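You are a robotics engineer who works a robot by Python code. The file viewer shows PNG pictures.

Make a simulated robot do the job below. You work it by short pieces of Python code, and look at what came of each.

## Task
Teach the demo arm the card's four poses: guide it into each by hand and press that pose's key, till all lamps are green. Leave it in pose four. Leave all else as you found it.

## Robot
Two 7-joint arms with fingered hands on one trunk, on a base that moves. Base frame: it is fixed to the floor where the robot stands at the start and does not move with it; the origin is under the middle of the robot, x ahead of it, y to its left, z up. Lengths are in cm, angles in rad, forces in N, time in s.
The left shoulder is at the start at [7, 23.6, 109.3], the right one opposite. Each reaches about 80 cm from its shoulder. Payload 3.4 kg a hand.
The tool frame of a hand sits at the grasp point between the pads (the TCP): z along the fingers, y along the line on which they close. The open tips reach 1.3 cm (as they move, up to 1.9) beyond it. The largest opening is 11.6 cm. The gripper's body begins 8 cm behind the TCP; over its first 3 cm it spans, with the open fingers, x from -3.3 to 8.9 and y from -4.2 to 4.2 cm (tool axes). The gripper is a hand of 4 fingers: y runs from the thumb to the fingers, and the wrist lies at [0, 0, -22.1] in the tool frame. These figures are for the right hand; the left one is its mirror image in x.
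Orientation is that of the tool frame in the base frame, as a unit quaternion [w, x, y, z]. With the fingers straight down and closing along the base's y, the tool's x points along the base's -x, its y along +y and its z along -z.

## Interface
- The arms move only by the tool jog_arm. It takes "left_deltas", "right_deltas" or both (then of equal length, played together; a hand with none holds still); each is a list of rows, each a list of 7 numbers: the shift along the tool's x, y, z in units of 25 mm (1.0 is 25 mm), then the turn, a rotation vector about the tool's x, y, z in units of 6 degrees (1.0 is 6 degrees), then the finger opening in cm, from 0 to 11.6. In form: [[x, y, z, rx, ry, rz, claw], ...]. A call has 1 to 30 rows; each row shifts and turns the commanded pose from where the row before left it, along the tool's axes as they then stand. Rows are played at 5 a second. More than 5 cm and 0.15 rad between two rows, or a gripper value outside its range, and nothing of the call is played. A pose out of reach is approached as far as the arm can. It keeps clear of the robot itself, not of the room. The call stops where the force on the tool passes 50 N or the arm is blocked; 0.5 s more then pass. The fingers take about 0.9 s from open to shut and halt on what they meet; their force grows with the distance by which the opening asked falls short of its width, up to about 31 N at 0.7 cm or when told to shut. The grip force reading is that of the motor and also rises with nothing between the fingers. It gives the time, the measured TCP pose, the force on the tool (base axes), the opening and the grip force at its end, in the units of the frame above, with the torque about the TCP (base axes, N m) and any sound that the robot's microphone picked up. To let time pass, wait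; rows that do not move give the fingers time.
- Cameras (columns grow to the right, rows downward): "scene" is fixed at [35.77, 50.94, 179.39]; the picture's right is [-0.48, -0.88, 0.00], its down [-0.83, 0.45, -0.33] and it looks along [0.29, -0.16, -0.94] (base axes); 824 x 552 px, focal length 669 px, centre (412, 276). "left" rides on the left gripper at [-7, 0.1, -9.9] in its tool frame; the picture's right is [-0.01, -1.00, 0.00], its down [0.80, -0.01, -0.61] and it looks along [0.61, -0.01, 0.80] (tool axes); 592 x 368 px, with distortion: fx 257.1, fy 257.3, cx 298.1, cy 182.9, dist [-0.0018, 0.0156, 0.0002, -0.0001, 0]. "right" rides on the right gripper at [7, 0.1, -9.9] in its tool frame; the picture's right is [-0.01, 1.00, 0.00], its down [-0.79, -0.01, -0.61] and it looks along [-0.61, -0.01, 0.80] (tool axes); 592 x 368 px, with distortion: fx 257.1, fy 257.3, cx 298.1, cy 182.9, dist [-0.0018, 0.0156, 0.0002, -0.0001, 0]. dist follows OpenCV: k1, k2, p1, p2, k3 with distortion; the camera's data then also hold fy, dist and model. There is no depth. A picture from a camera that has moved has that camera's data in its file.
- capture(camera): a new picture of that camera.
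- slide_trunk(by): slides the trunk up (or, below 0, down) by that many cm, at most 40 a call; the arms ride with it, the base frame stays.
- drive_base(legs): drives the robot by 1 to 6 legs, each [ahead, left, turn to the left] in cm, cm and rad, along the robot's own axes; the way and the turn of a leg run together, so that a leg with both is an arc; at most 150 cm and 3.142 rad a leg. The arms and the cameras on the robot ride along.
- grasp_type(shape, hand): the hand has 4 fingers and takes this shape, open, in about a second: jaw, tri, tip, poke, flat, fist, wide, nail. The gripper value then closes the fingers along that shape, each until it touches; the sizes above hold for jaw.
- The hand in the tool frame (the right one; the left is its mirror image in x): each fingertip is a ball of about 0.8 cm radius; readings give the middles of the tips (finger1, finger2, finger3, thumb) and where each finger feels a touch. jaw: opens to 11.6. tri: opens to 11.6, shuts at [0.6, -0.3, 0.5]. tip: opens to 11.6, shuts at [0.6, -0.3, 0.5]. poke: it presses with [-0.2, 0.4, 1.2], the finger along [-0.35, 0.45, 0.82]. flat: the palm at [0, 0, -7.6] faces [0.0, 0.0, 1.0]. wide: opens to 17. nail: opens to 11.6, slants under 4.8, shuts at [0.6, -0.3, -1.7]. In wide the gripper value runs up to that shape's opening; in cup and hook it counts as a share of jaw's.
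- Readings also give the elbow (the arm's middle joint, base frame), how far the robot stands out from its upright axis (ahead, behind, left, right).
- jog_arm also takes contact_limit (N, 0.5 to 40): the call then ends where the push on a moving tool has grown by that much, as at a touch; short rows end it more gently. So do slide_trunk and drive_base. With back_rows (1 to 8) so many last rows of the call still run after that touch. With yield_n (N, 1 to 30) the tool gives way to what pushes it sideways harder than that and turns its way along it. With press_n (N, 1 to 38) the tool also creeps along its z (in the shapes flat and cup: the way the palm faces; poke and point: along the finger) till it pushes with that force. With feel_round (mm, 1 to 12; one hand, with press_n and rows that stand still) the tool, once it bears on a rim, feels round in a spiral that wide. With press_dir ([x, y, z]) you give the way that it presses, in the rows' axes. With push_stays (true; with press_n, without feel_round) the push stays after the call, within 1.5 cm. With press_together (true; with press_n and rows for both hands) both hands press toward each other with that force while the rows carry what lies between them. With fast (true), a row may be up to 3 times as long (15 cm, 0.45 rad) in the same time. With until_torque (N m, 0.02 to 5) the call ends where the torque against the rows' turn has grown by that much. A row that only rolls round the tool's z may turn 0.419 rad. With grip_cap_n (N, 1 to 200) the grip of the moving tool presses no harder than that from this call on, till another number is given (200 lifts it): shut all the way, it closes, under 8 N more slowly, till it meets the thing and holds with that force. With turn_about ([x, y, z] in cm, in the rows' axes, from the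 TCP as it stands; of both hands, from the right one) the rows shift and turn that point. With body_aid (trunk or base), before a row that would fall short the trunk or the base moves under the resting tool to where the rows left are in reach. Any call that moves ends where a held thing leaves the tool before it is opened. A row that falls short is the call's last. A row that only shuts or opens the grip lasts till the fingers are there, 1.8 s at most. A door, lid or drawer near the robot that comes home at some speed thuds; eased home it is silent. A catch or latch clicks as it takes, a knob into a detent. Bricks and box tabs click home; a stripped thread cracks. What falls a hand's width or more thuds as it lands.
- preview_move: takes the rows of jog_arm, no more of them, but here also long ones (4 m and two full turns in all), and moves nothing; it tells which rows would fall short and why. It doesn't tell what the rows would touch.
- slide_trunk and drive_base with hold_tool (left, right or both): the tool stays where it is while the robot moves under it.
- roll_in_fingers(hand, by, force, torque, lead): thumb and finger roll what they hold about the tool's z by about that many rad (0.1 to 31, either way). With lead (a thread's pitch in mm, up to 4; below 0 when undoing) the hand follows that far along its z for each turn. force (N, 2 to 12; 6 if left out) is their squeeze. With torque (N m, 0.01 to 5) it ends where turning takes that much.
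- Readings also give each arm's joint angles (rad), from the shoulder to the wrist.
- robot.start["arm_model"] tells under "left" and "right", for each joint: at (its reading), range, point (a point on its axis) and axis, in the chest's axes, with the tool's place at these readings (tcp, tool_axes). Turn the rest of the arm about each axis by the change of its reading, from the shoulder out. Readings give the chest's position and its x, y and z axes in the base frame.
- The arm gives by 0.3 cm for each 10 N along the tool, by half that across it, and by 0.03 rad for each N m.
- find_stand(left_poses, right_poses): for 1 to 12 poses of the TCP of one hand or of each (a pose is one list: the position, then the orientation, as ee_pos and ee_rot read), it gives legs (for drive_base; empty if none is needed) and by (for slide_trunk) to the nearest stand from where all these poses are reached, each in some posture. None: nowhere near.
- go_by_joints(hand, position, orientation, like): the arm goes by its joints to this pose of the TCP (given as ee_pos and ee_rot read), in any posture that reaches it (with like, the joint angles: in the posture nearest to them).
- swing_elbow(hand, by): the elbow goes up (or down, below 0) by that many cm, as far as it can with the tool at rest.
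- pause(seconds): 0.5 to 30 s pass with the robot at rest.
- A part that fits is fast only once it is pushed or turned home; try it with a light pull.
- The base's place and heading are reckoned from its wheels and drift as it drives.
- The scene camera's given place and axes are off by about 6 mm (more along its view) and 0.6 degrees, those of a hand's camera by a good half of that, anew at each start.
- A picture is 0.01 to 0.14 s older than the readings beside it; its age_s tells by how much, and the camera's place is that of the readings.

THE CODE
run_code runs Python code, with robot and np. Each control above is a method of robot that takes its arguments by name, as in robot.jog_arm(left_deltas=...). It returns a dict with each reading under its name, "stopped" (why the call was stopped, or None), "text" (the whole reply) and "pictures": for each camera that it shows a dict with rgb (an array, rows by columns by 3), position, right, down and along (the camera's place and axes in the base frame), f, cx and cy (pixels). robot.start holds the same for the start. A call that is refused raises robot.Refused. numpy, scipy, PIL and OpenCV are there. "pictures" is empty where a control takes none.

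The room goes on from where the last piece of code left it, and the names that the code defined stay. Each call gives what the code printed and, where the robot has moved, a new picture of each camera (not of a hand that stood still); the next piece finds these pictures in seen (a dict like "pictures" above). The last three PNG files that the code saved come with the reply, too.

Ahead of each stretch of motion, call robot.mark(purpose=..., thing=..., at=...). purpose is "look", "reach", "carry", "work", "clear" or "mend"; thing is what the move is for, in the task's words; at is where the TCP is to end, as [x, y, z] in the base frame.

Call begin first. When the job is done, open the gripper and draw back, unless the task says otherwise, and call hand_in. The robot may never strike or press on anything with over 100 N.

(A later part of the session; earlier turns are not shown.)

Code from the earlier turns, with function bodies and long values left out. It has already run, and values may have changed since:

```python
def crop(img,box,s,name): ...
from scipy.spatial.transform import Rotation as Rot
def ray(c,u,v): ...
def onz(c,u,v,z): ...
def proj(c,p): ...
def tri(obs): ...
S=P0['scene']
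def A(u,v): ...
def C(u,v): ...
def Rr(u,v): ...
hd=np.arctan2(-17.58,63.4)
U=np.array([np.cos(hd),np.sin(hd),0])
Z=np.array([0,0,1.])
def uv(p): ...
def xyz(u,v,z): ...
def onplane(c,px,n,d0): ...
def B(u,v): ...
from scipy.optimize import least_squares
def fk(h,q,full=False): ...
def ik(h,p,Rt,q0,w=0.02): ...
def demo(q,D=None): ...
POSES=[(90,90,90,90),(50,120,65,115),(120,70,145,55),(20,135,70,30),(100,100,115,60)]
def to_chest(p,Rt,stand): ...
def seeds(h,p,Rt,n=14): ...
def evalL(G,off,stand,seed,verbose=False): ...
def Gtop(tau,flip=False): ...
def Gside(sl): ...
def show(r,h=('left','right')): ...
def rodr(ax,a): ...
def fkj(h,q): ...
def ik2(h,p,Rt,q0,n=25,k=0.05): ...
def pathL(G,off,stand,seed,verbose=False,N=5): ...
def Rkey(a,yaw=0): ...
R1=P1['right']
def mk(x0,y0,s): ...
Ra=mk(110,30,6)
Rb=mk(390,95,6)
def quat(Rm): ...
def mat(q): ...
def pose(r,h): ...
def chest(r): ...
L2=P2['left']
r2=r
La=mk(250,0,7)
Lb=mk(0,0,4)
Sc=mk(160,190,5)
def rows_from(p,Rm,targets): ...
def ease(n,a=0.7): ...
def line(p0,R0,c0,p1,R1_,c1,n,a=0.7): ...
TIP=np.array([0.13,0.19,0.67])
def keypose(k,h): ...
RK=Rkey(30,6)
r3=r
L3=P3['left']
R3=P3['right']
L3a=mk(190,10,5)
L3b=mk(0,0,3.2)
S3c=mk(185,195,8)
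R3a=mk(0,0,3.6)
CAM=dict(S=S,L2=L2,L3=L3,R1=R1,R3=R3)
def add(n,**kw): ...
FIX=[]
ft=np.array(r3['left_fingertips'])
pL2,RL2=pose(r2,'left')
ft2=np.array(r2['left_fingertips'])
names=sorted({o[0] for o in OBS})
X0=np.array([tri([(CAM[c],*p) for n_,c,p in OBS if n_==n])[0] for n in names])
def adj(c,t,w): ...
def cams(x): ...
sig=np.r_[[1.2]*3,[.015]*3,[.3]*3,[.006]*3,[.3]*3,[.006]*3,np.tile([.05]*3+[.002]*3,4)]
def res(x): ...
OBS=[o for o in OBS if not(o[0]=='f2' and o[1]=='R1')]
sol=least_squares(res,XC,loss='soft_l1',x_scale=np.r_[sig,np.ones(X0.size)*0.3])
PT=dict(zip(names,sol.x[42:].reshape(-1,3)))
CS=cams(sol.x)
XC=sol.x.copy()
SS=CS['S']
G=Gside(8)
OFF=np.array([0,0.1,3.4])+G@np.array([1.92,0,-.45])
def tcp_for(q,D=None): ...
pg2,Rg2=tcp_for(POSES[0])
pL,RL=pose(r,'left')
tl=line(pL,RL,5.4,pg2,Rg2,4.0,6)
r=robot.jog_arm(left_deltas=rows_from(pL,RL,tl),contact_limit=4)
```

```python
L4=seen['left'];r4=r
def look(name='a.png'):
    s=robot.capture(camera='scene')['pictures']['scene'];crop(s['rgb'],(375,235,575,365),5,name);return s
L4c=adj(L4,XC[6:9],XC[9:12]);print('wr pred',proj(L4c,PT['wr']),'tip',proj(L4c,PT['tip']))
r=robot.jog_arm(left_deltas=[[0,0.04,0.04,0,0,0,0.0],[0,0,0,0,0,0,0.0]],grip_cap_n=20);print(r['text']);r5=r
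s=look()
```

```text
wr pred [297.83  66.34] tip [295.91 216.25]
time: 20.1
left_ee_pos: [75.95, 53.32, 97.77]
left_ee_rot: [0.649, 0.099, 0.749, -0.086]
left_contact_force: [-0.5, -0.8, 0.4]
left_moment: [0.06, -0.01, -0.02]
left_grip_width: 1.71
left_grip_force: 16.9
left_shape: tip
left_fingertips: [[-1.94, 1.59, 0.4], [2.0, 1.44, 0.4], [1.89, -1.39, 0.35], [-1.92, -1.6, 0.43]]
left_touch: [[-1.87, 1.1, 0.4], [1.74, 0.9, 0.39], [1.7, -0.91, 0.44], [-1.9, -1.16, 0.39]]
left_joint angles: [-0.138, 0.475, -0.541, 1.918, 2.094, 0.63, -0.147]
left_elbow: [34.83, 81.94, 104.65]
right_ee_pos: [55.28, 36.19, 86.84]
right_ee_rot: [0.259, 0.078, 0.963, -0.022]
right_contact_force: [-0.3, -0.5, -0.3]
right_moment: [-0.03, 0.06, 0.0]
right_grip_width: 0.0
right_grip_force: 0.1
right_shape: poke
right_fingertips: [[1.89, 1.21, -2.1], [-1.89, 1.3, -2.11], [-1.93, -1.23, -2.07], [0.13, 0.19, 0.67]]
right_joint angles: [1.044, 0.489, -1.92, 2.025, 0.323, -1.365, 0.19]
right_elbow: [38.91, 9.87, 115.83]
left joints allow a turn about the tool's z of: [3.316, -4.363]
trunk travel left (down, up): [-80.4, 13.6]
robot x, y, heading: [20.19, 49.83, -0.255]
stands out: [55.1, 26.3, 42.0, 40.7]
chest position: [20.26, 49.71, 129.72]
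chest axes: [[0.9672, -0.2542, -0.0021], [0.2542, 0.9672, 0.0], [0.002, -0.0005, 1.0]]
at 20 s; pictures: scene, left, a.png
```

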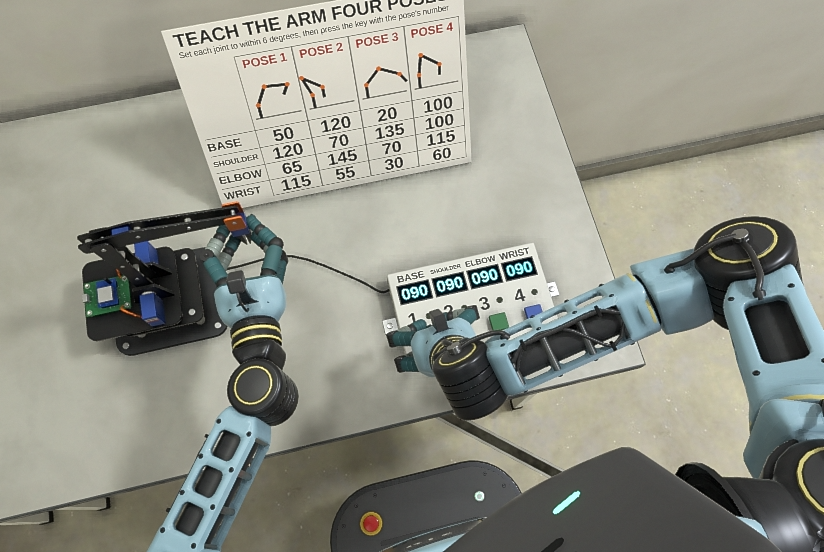

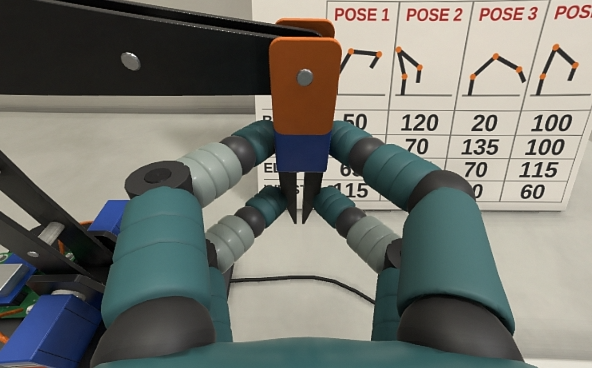

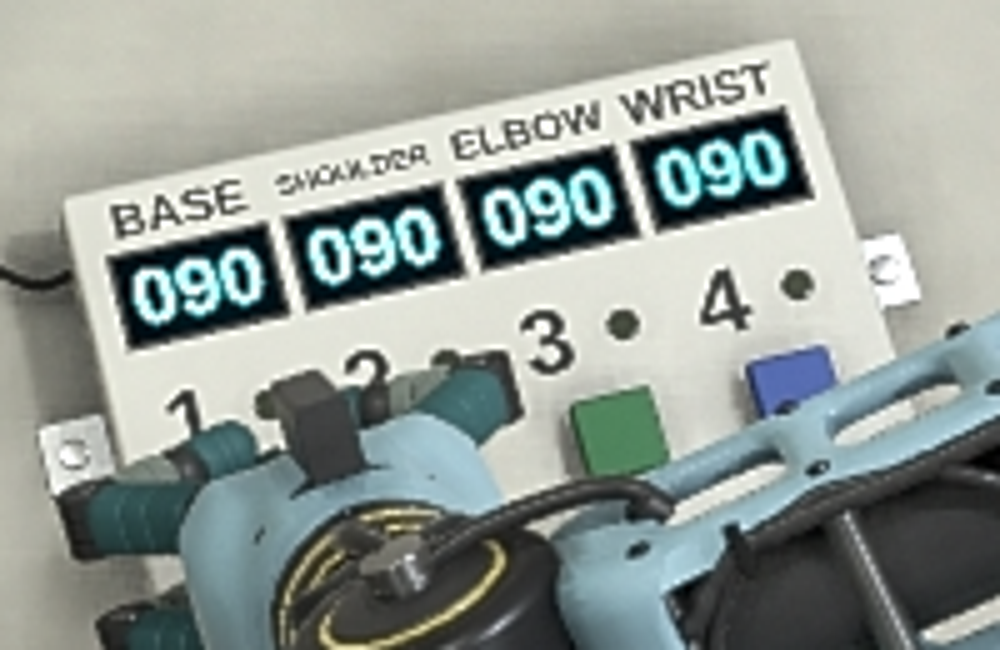

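```python
pL,RL=pose(r,'left');w_,R_,e_=demo(POSES[0])
OFF=R_.T@(pL-w_);G=R_.T@RL;print(OFF,np.degrees(Rot.from_matrix(Gside(8).T@G).as_rotvec()))
def guide_rows(r,qa,qb,n,a=0.7):
    pL,RL=pose(r,'left');qa=np.array(qa,float);qb=np.array(qb,float)
    p0,R0=tcp_for(qa);dp=pL-p0;dr=Rot.from_matrix(RL@R0.T).as_rotvec();T=[]
    for s in ease(n,a):
        p,Rm=tcp_for(qa+(qb-qa)*s);T.append((p+dp*(1-s),Rot.from_rotvec(dr*(1-s)).as_matrix()@Rm,0.0))
    return rows_from(pL,RL,T)
Q1=np.array([50,120,65,114.])
print(robot.preview_move(left_deltas=guide_rows(r,POSES[0],Q1,14))['text'][:200])
Qm=np.array(POSES[0])+(Q1-POSES[0])/3
robot.mark(purpose='work',thing='guide the demo arm into pose 1',at=tcp_for(Q1)[0].tolist())
r=robot.jog_arm(left_deltas=guide_rows(r,POSES[0],Qm,6,0.3),contact_limit=15);show(r,['left']);print(Qm);r6=r
s=look()
```

```text
[ 0.15 -0.5   5.2 ] [0.28 0.18 0.02]
every row is in reach
left fingertips at the last pose, as now bent (base frame): [[64.0, 56.8, 97.4], [65.0, 58.2, 94.1], [63.0, 56.8, 92.7], [61.7, 55.2, 95.9]]
t 22.3 stopped None
left pos [71.78, 53.5, 97.17] uv [54.87 70.73 97.17] rot [0.649, 0.233, 0.718, -0.097] F [0.8, 3.3, 0.0] M [-0.15, 0.08, 0.02] w 1.77 gf 20.3
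   q [-0.244, 0.66, -0.546, 2.005, 1.988, 0.478, -0.117] tips [[-1.94, 1.59, 0.4], [2.0, 1.44, 0.4], [1.89, -1.39, 0.35], [-1.84, -1.5, 0.42]] {'left_touch': [[-1.9, 1.23, 0.43], [1.74, 0.86, 0.33], [1.77, -0.92, 0.46], [-1.96, -1.0, 0.42]]}
[ 76.67 100.    81.67  98.  ]
at 22 s; pictures: scene, left, a.png
```

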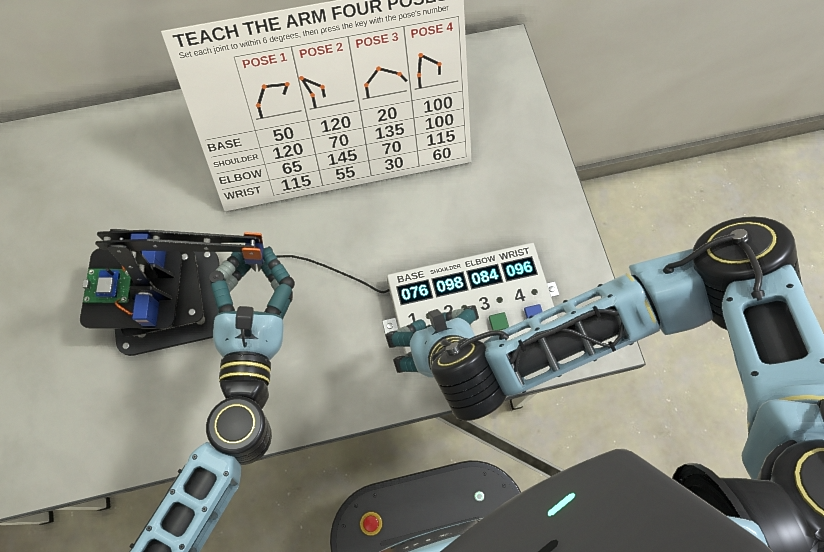

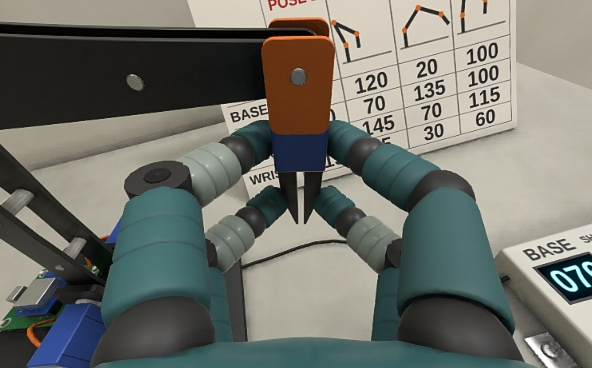

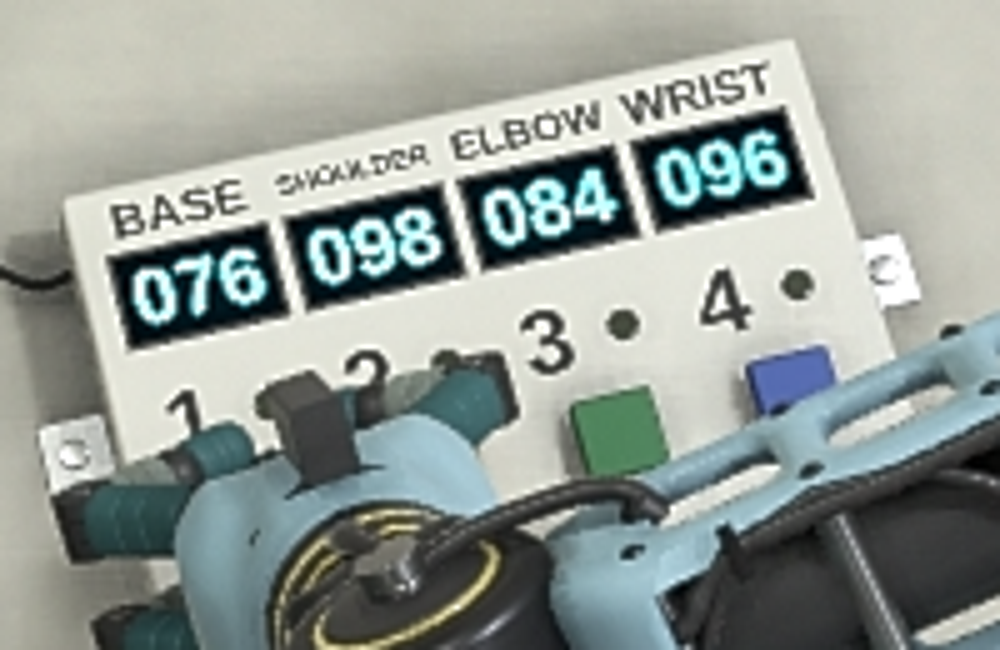

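```python
Q1c=np.array([50,121.5,63,116.])
rows=guide_rows(r,Qm,Q1c,11,0.6)
r=robot.jog_arm(left_deltas=rows);show(r,['left']);r7=r
s=look()
```

```text
t 24.9 stopped None
left pos [63.15, 56.96, 95.0] uv [45.63 71.76 95.  ] rot [0.649, 0.494, 0.566, -0.118] F [3.2, 1.4, 0.4] M [-0.14, 0.11, 0.07] w 1.72 gf 20.1
   q [-0.305, 1.157, -0.716, 2.011, 1.058, 0.51, 0.644] tips [[-1.94, 1.59, 0.4], [2.0, 1.44, 0.4], [1.89, -1.39, 0.35], [-1.74, -1.49, 0.38]] {'left_touch': [[-1.87, 1.2, 0.42], [1.72, 0.89, 0.36], [1.81, -0.82, 0.36], [-1.82, -1.01, 0.42]]}
at 25 s; pictures: scene, left, a.png
```

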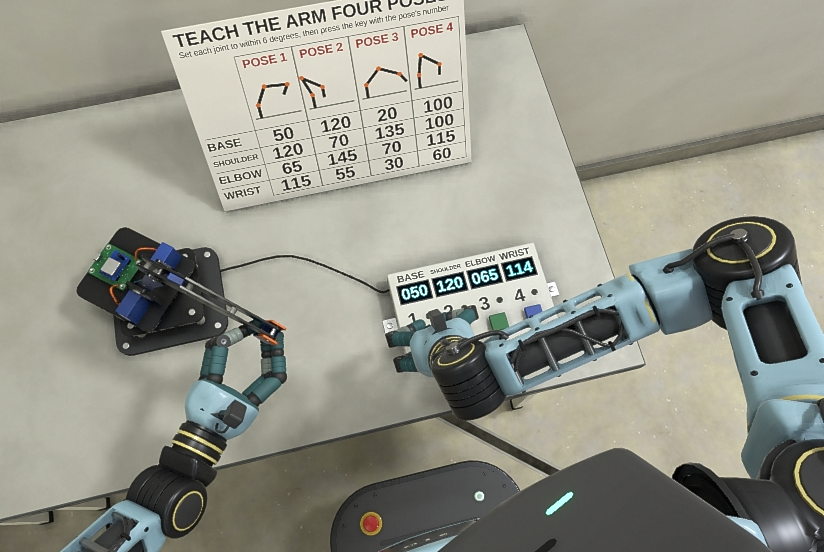

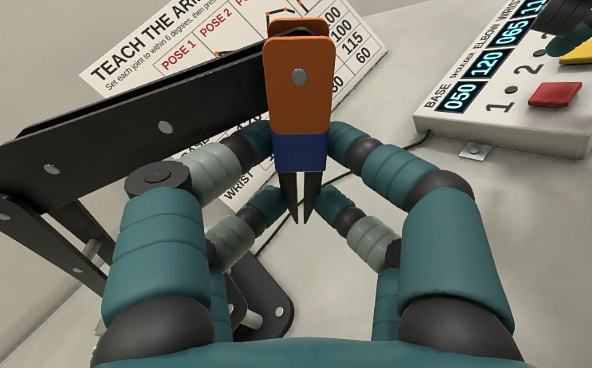

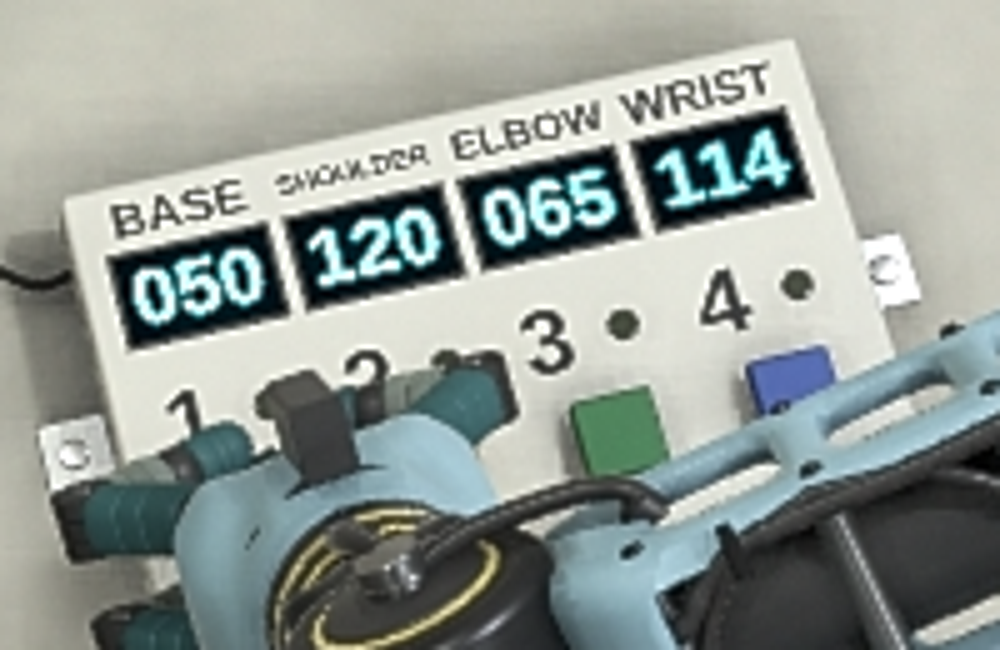

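```python
KEY={1:xyz(43.57,49.73,82.26),2:xyz(43.65,44.1,82.26),3:xyz(43.73,38.48,82.26),4:xyz(43.81,32.86,82.26)}
def press(r,k,lim=7):
    pR,RR_=pose(r,'right');h0=(pR+RR_@TIP)[2]-0.8-KEY[k][2]
    hs=list(np.linspace(h0,0.35,max(2,int(np.ceil((h0-0.35)/0.5)))+1)[1:])+[0.1,-0.12,-0.32,-0.5,-0.68,-0.85]
    hs+= [0.3,1.7,2.4]
    T=[(keypose(k,h),RK,0.0) for h in hs]
    robot.mark(purpose='work',thing='press key %d'%k,at=keypose(k,-0.5).tolist())
    r=robot.jog_arm(right_deltas=rows_from(pR,RR_,T),contact_limit=lim,back_rows=3)
    print(r['text'].split('left_ee_pos')[0]);print([l for l in r['text'].split('\n') if 'sound' in l.lower() or 'click' in l.lower()]);show(r)
    return r
r=press(r,1);r8=r
s=look()
```

```text
time: 29.4

['heard: click']
t 29.4 stopped None
left pos [63.11, 57.0, 95.04] uv [45.58 71.79 95.04] rot [0.649, 0.495, 0.565, -0.118] F [0.4, 0.7, 1.1] M [-0.02, 0.01, 0.03] w 1.72 gf 20.3
   q [-0.304, 1.161, -0.717, 2.011, 1.056, 0.513, 0.651] tips [[-1.94, 1.59, 0.4], [2.0, 1.44, 0.4], [1.89, -1.39, 0.35], [-1.74, -1.49, 0.38]] {'left_touch': [[-1.83, 1.06, 0.41], [1.72, 0.96, 0.42], [1.72, -0.92, 0.4], [-1.72, -1.01, 0.32]]}
right pos [54.85, 36.45, 85.45] uv [43.12 49.78 85.45] rot [0.26, 0.079, 0.962, -0.02] F [-0.4, -0.2, 0.2] M [-0.02, 0.01, -0.02] w 0.0 gf 0.1
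   q [1.004, 0.478, -1.925, 1.988, 0.283, -1.344, 0.199] tips [[1.89, 1.21, -2.1], [-1.89, 1.3, -2.11], [-1.93, -1.23, -2.07], [0.13, 0.19, 0.67]] {}
at 29 s; pictures: scene, right, a.png
```

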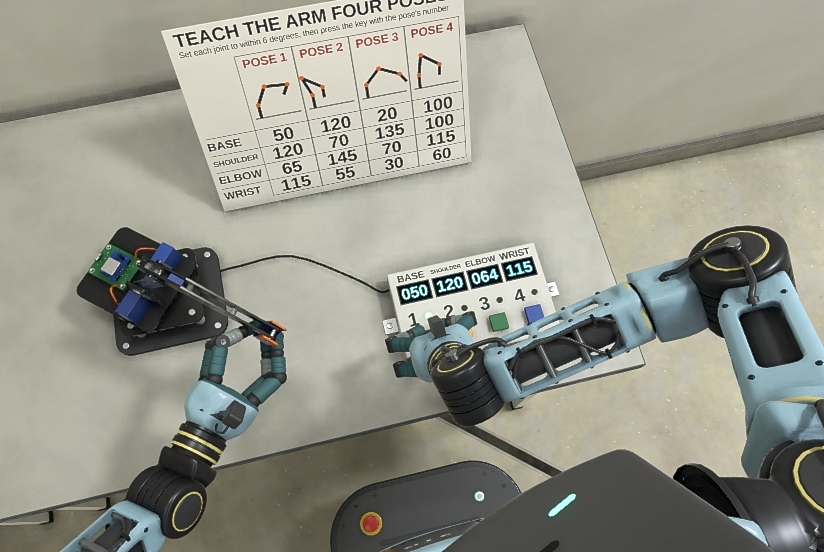

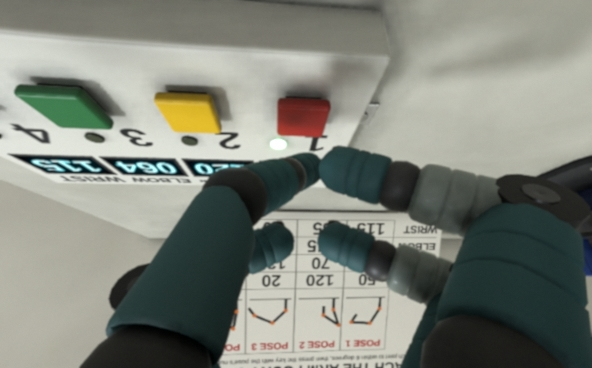

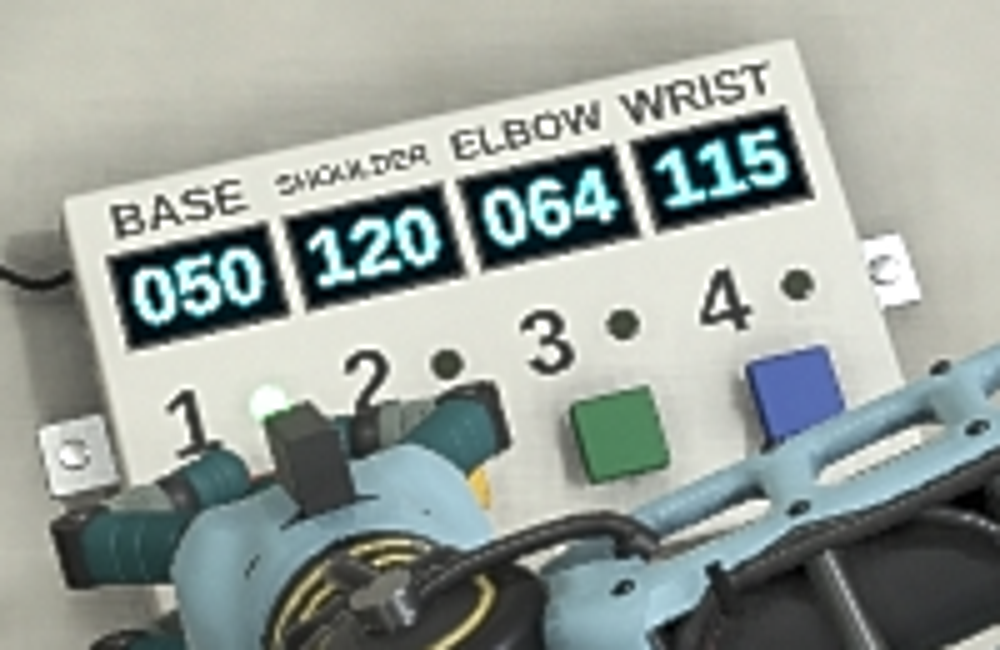

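```python
def go_pose(r,qa,qb,k,n):
    ld=guide_rows(r,qa,qb,n,0.7)
    pR,RR_=pose(r,'right');rd=rows_from(pR,RR_,line(pR,RR_,0,keypose(k,2.2),RK,0,n))
    a=np.abs(np.array(ld));print('max step cm,rad',np.linalg.norm(a[:,:3],axis=1).max()*2.5,np.linalg.norm(a[:,3:6],axis=1).max()*np.radians(6))
    t=robot.preview_move(left_deltas=ld,right_deltas=rd)['text'];print(t.split('\n')[0])
    if not t.startswith('every row'): print(t);return r
    robot.mark(purpose='work',thing='guide the demo arm into pose %d'%k,at=tcp_for(qb)[0].tolist())
    r=robot.jog_arm(left_deltas=ld,right_deltas=rd);show(r);return r
Q2c=np.array([120,70,145,55.])
r=go_pose(r,Q1c,Q2c,2,22);r9=r
s=look()
```

```text
max step cm,rad 1.5194107503379086 0.08536360468298469
every row is in reach
t 34.9 stopped None
left pos [81.9, 60.68, 87.69] uv [62.71 80.36 87.69] rot [0.65, -0.095, 0.749, 0.087] F [1.0, -2.5, -0.3] M [0.23, 0.01, -0.16] w 1.82 gf 19.7
   q [0.051, 0.063, -0.351, 1.241, 1.562, 0.833, 0.279] tips [[-1.89, 1.49, 0.39], [2.0, 1.44, 0.4], [1.89, -1.39, 0.35], [-1.93, -1.65, 0.4]] {'left_touch': [[-1.8, 1.08, 0.38], [1.73, 0.9, 0.32], [1.76, -0.95, 0.35], [-1.9, -1.23, 0.41]]}
right pos [53.76, 30.56, 86.01] uv [43.64 43.81 86.01] rot [0.258, 0.081, 0.963, -0.02] F [1.1, -0.4, 0.5] M [-0.01, 0.01, -0.02] w 0.0 gf 0.0
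   q [1.035, 0.693, -1.953, 2.107, 0.246, -1.265, 0.161] tips [[1.89, 1.21, -2.1], [-1.89, 1.3, -2.11], [-1.93, -1.23, -2.07], [0.13, 0.19, 0.67]] {}
at 35 s; pictures: scene, right, left, a.png
```

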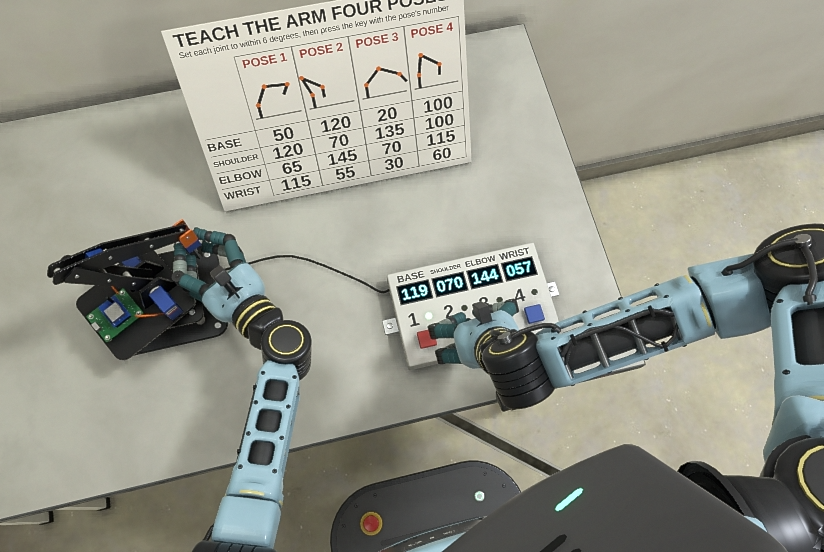

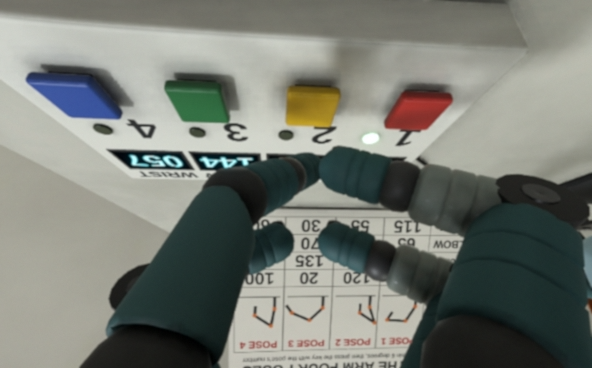

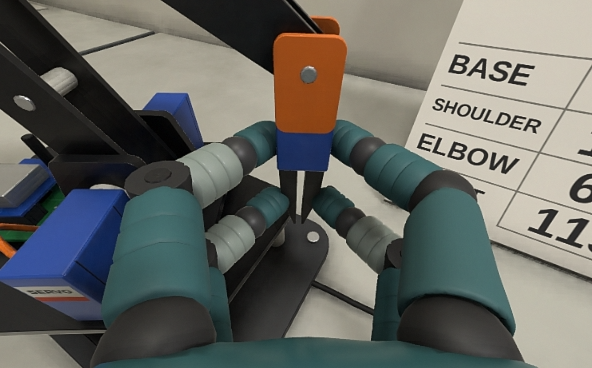

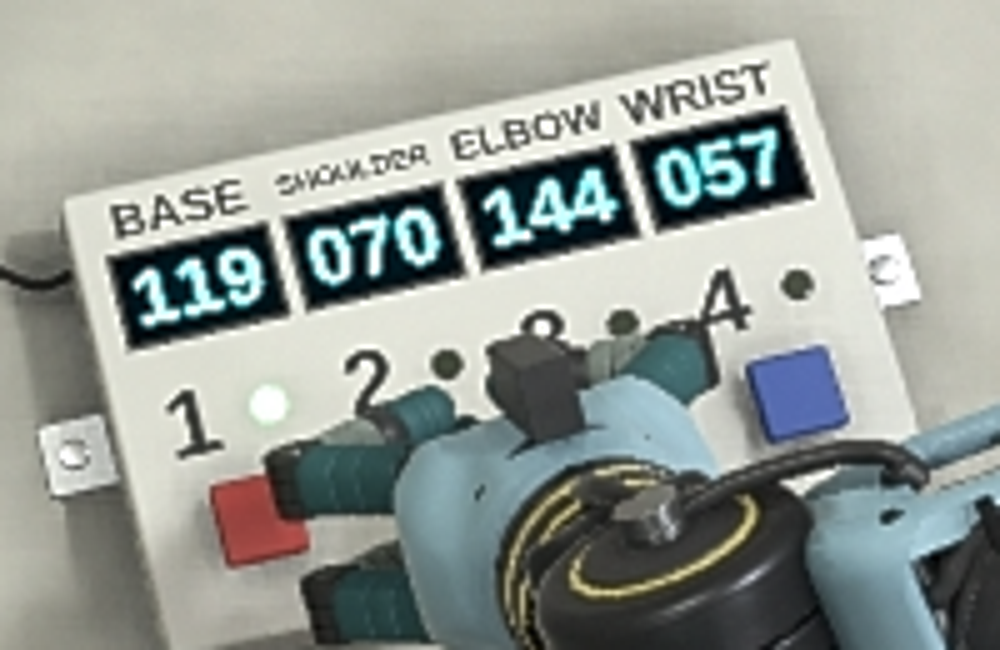

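```python
r=press(r,2);r10=r
s=look()
```

```text
time: 38.5

['heard: click']
t 38.5 stopped None
left pos [81.92, 60.71, 87.7] uv [62.72 80.39 87.7 ] rot [0.65, -0.095, 0.749, 0.087] F [1.3, -0.4, -0.3] M [0.07, 0.02, -0.1] w 1.8 gf 19.7
   q [0.051, 0.063, -0.349, 1.246, 1.566, 0.831, 0.272] tips [[-1.89, 1.49, 0.39], [2.0, 1.44, 0.4], [1.89, -1.39, 0.35], [-1.8, -1.58, 0.41]] {'left_touch': [[-1.8, 1.1, 0.44], [1.62, 0.9, 0.42], [1.7, -0.92, 0.41], [-1.78, -1.17, 0.35]]}
right pos [53.47, 30.8, 86.43] uv [43.3  43.97 86.43] rot [0.258, 0.081, 0.963, -0.02] F [0.1, 0.6, 1.1] M [-0.01, 0.02, -0.02] w 0.0 gf 0.0
   q [1.047, 0.693, -1.957, 2.131, 0.255, -1.285, 0.168] tips [[1.89, 1.21, -2.1], [-1.89, 1.3, -2.11], [-1.93, -1.23, -2.07], [0.06, -0.07, 0.59]] {}
at 38 s; pictures: scene, right, a.png
```

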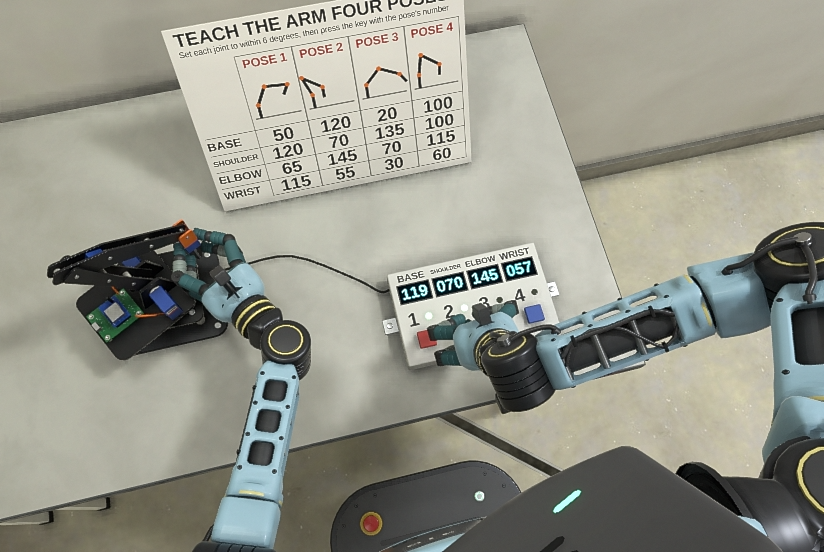

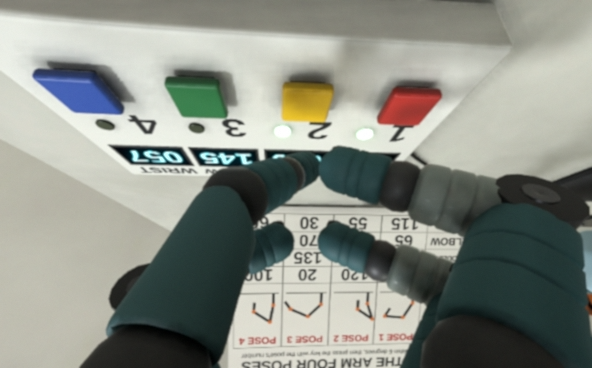

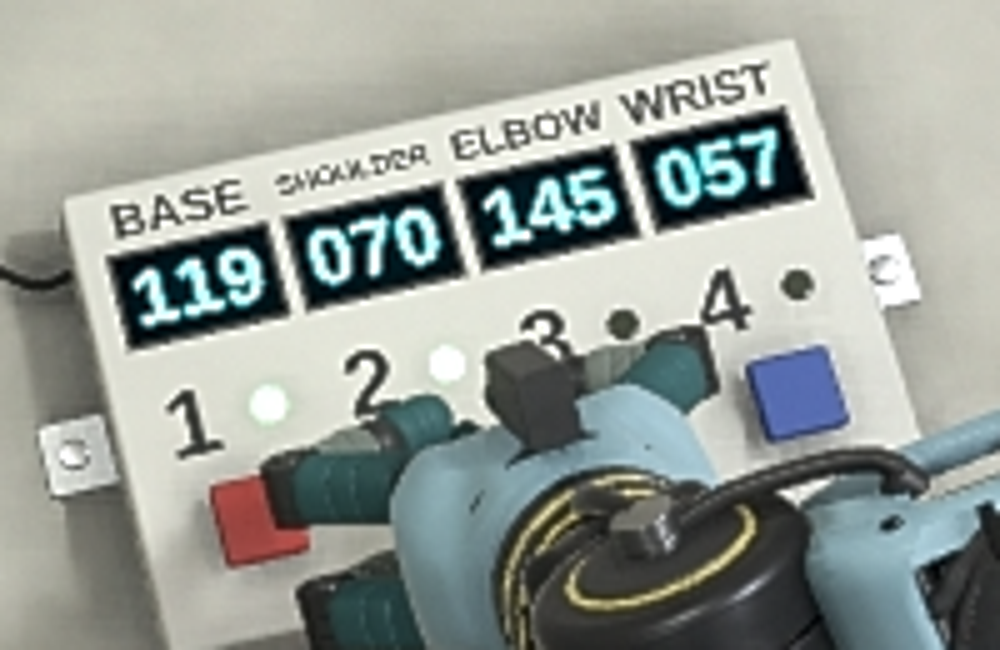

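```python
Q3c=np.array([20,135.5,69,29.5])
r=go_pose(r,Q2c,Q3c,3,28);r11=r
s=look()
```

```text
max step cm,rad 2.0260244365470212 0.09257081758535991
every row is in reach
t 45.2 stopped None
left pos [52.62, 66.79, 87.54] uv [32.86 78.42 87.54] rot [0.303, 0.334, 0.666, -0.595] F [3.6, 0.1, -0.5] M [0.03, 0.1, 0.0] w 1.71 gf 19.8
   q [0.209, 1.234, -1.393, 1.414, 0.154, 1.199, 2.548] tips [[-1.86, 1.62, 0.39], [1.91, 1.34, 0.36], [1.89, -1.39, 0.35], [-1.94, -1.5, 0.44]] {'left_touch': [[-1.88, 1.26, 0.4], [1.67, 0.84, 0.44], [1.68, -0.92, 0.4], [-1.81, -0.94, 0.44]]}
right pos [52.1, 25.14, 86.0] uv [43.49 38.15 86.  ] rot [0.256, 0.081, 0.963, -0.026] F [0.2, -0.3, 0.2] M [-0.01, -0.03, -0.03] w 0.0 gf 0.0
   q [1.089, 0.894, -2.018, 2.185, 0.211, -1.154, 0.12] tips [[1.89, 1.21, -2.1], [-1.89, 1.3, -2.11], [-1.93, -1.23, -2.07], [0.06, -0.07, 0.59]] {}
at 45 s; pictures: scene, right, left, a.png
```

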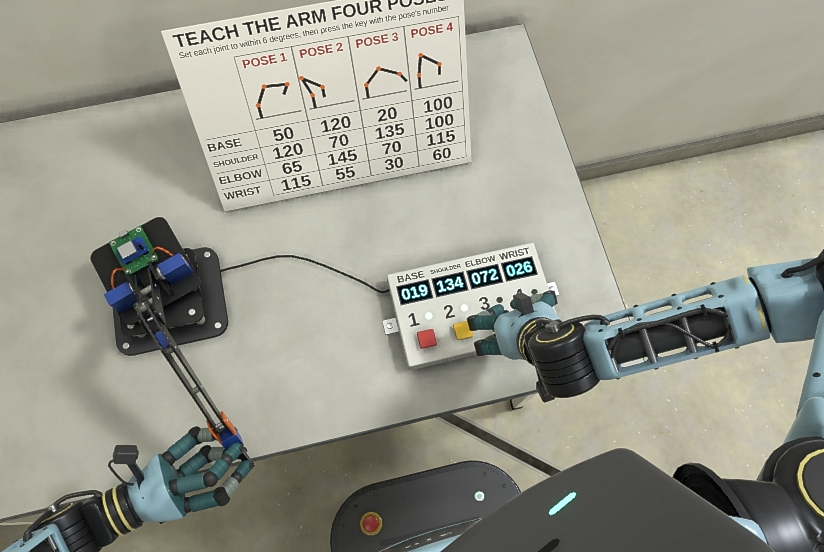

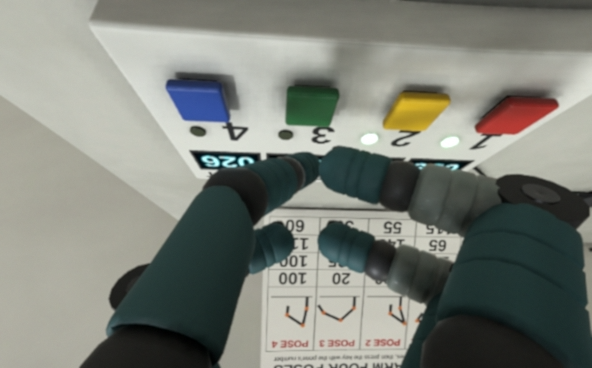

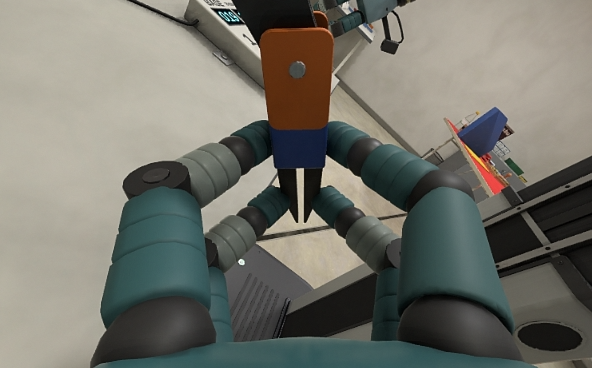

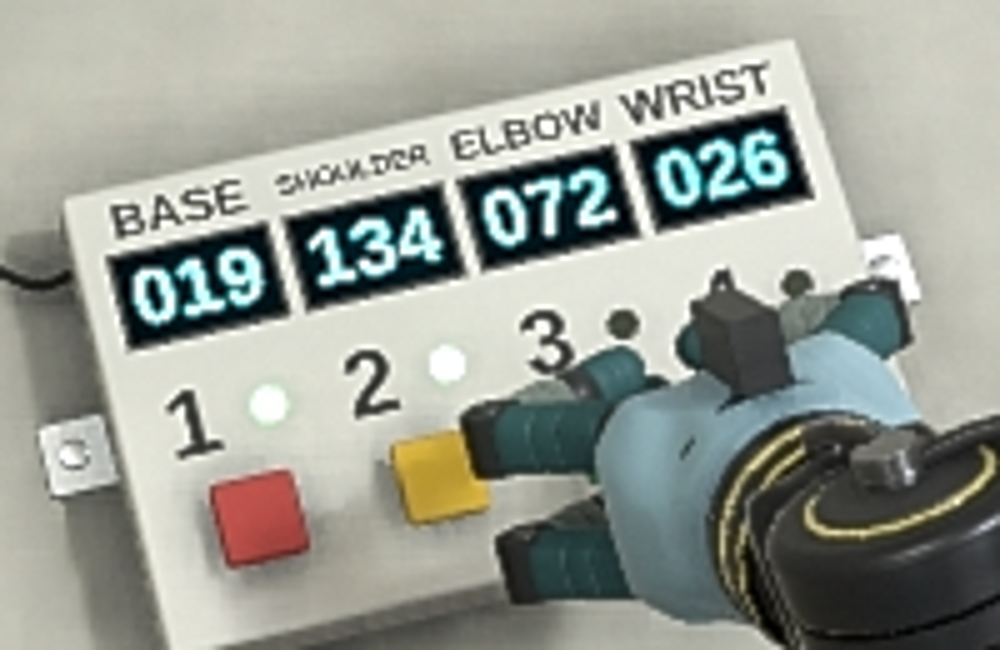

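```python
TIP=np.array([0.08,0.0,0.62])
r=press(r,3);r12=r
s=look()
```

```text
time: 48.9

['heard: click']
t 48.9 stopped None
left pos [52.65, 66.89, 87.56] uv [32.86 78.53 87.56] rot [0.301, 0.334, 0.665, -0.596] F [1.2, 0.5, -1.0] M [-0.01, 0.07, -0.02] w 1.71 gf 19.7
   q [0.209, 1.234, -1.395, 1.414, 0.154, 1.201, 2.553] tips [[-1.86, 1.62, 0.39], [1.91, 1.34, 0.36], [1.89, -1.39, 0.35], [-1.94, -1.5, 0.44]] {'left_touch': [[-1.97, 1.25, 0.4], [1.73, 0.95, 0.32], [1.73, -0.89, 0.41], [-1.87, -1.05, 0.34]]}
right pos [52.24, 25.45, 86.56] uv [43.54 38.48 86.56] rot [0.257, 0.077, 0.963, -0.02] F [0.1, -0.5, 0.1] M [0.0, -0.01, -0.01] w 0.0 gf 0.1
   q [1.082, 0.904, -1.995, 2.199, 0.22, -1.154, 0.101] tips [[1.89, 1.21, -2.1], [-1.89, 1.3, -2.11], [-1.93, -1.23, -2.07], [0.13, 0.05, 0.61]] {}
at 49 s; pictures: scene, right, a.png
```

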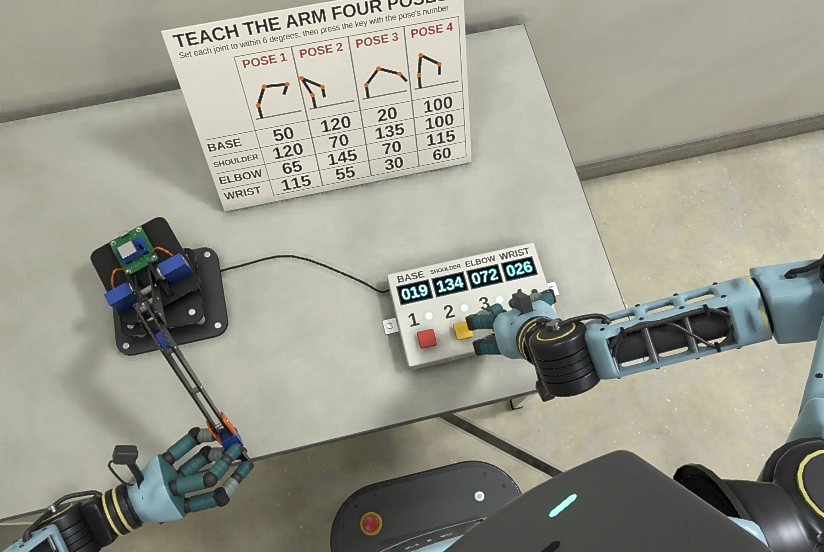

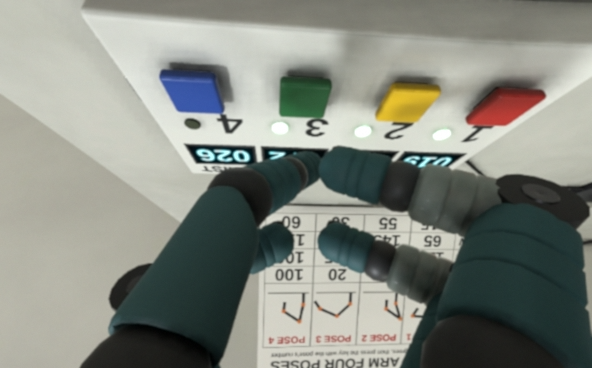

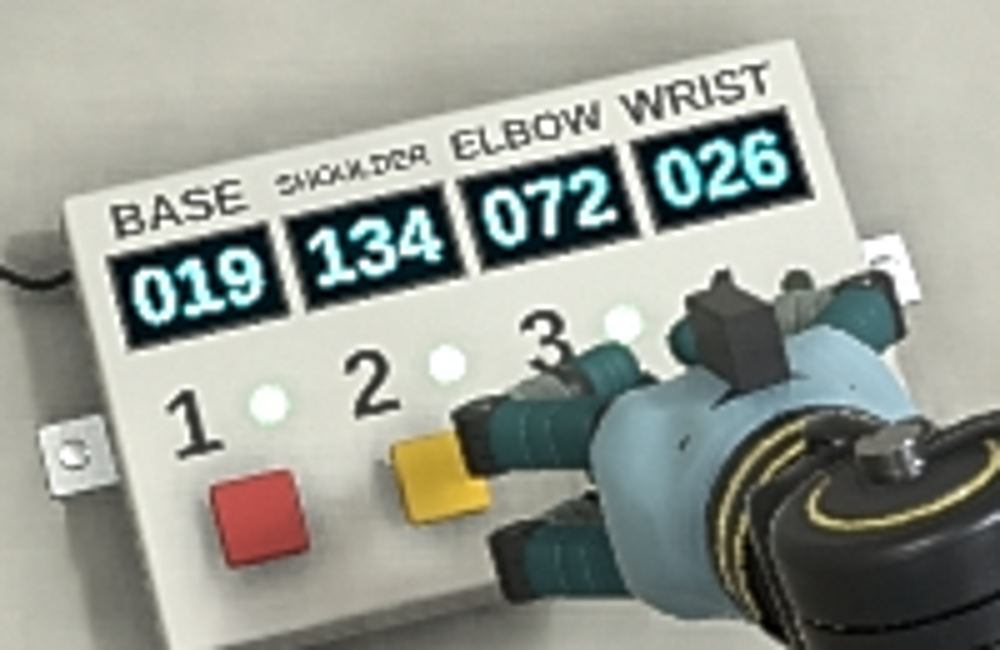

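```python
Q4c=np.array([100.5,100,115,60.])
r=go_pose(r,Q3c,Q4c,4,25);r13=r
s=look()
```

```text
max step cm,rad 1.922244621937348 0.08836826407867028
every row is in reach
t 54.9 stopped None
left pos [78.78, 53.32, 88.43] uv [61.67 72.43 88.43] rot [0.657, 0.061, 0.752, 0.007] F [-1.3, -2.9, -0.5] M [0.15, 0.0, -0.1] w 1.8 gf 20.3
   q [-0.108, -0.009, -0.279, 1.41, 1.321, 0.483, 0.213] tips [[-1.91, 1.45, 0.33], [1.91, 1.34, 0.36], [1.89, -1.39, 0.35], [-1.91, -1.65, 0.39]] {'left_touch': [[-1.8, 1.0, 0.32], [1.7, 0.81, 0.39], [1.64, -0.85, 0.42], [-1.9, -1.2, 0.49]]}
right pos [50.87, 20.0, 85.8] uv [43.68 32.87 85.8 ] rot [0.258, 0.081, 0.962, -0.02] F [-0.1, -0.5, -0.1] M [-0.04, -0.03, -0.03] w 0.0 gf 0.1
   q [1.08, 1.094, -2.025, 2.21, 0.157, -1.005, 0.049] tips [[1.89, 1.21, -2.1], [-1.89, 1.3, -2.11], [-1.93, -1.23, -2.07], [0.13, 0.05, 0.61]] {}
at 55 s; pictures: scene, right, left, a.png
```

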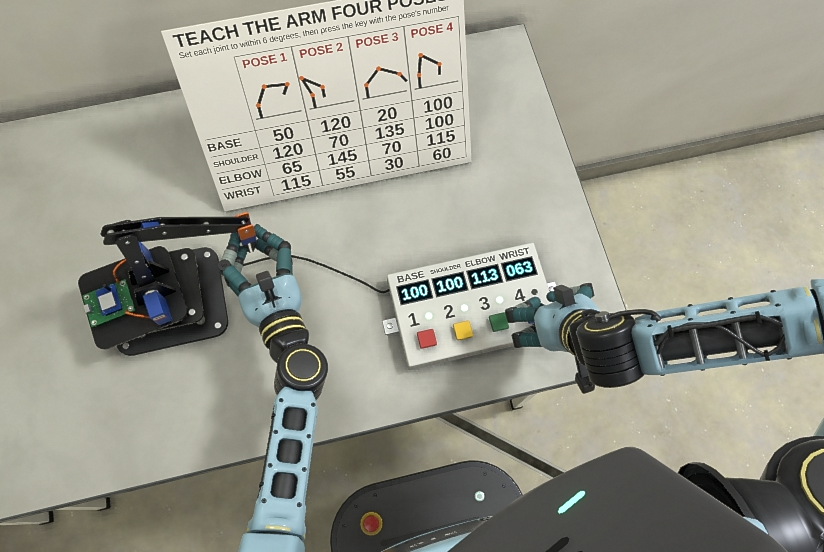

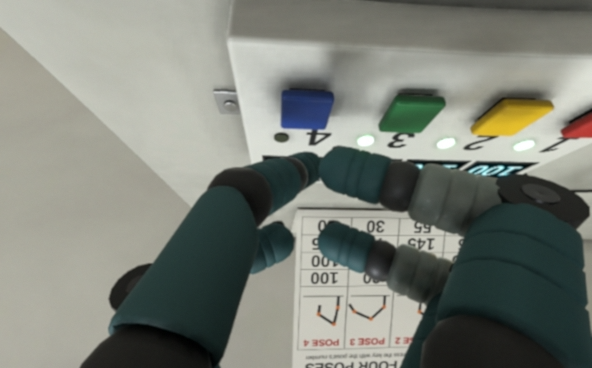

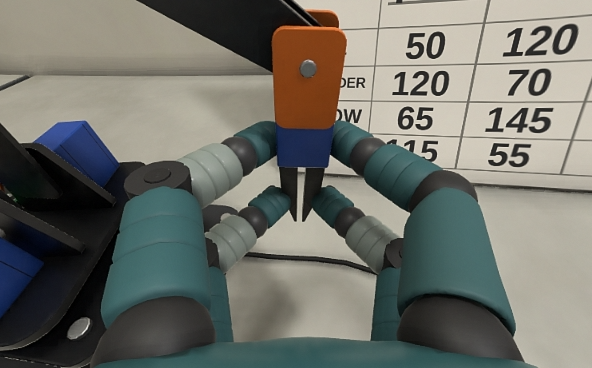

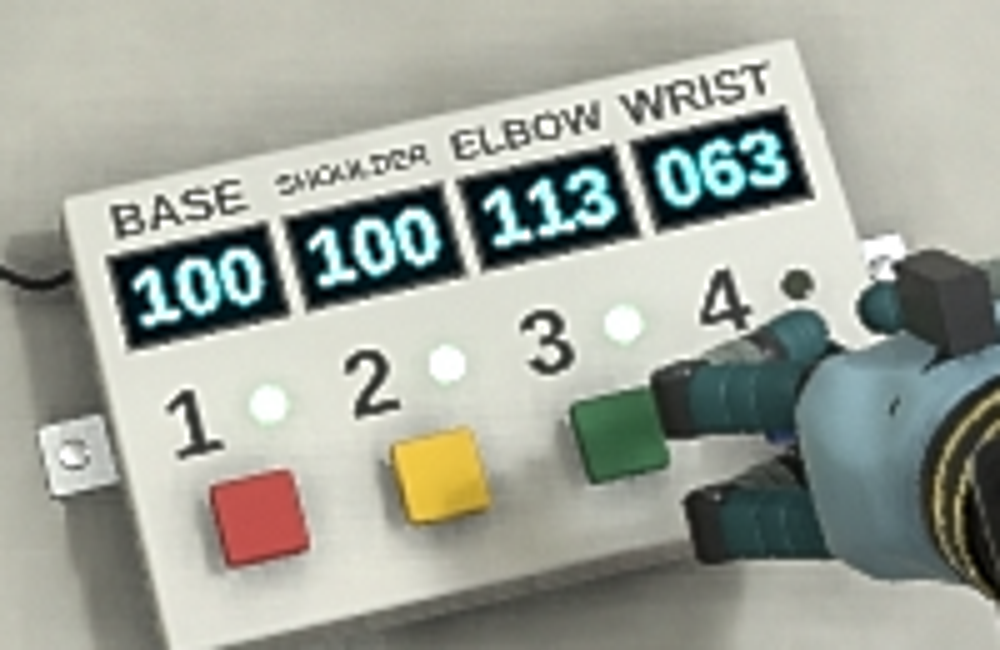

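```python
r=press(r,4);r14=r
s=look()
```

```text
time: 58.6

['heard: click']
t 58.6 stopped None
left pos [78.84, 53.57, 88.33] uv [61.66 72.69 88.33] rot [0.656, 0.062, 0.752, 0.009] F [0.6, -1.2, -0.3] M [0.06, -0.03, -0.06] w 1.8 gf 20.3
   q [-0.105, -0.005, -0.281, 1.401, 1.318, 0.487, 0.222] tips [[-1.91, 1.45, 0.33], [1.91, 1.34, 0.36], [1.91, -1.3, 0.41], [-1.82, -1.59, 0.41]] {'left_touch': [[-1.87, 1.13, 0.28], [1.67, 0.86, 0.39], [1.71, -0.83, 0.41], [-1.81, -1.09, 0.42]]}
right pos [50.66, 20.05, 86.71] uv [43.46 32.86 86.71] rot [0.258, 0.081, 0.962, -0.02] F [0.1, 0.0, -0.3] M [0.01, 0.02, -0.01] w 0.0 gf 0.0
   q [1.101, 1.108, -2.035, 2.238, 0.169, -1.016, 0.044] tips [[1.89, 1.21, -2.1], [-1.89, 1.3, -2.11], [-1.93, -1.23, -2.07], [0.13, 0.05, 0.61]] {}
at 59 s; pictures: scene, right, a.png
```

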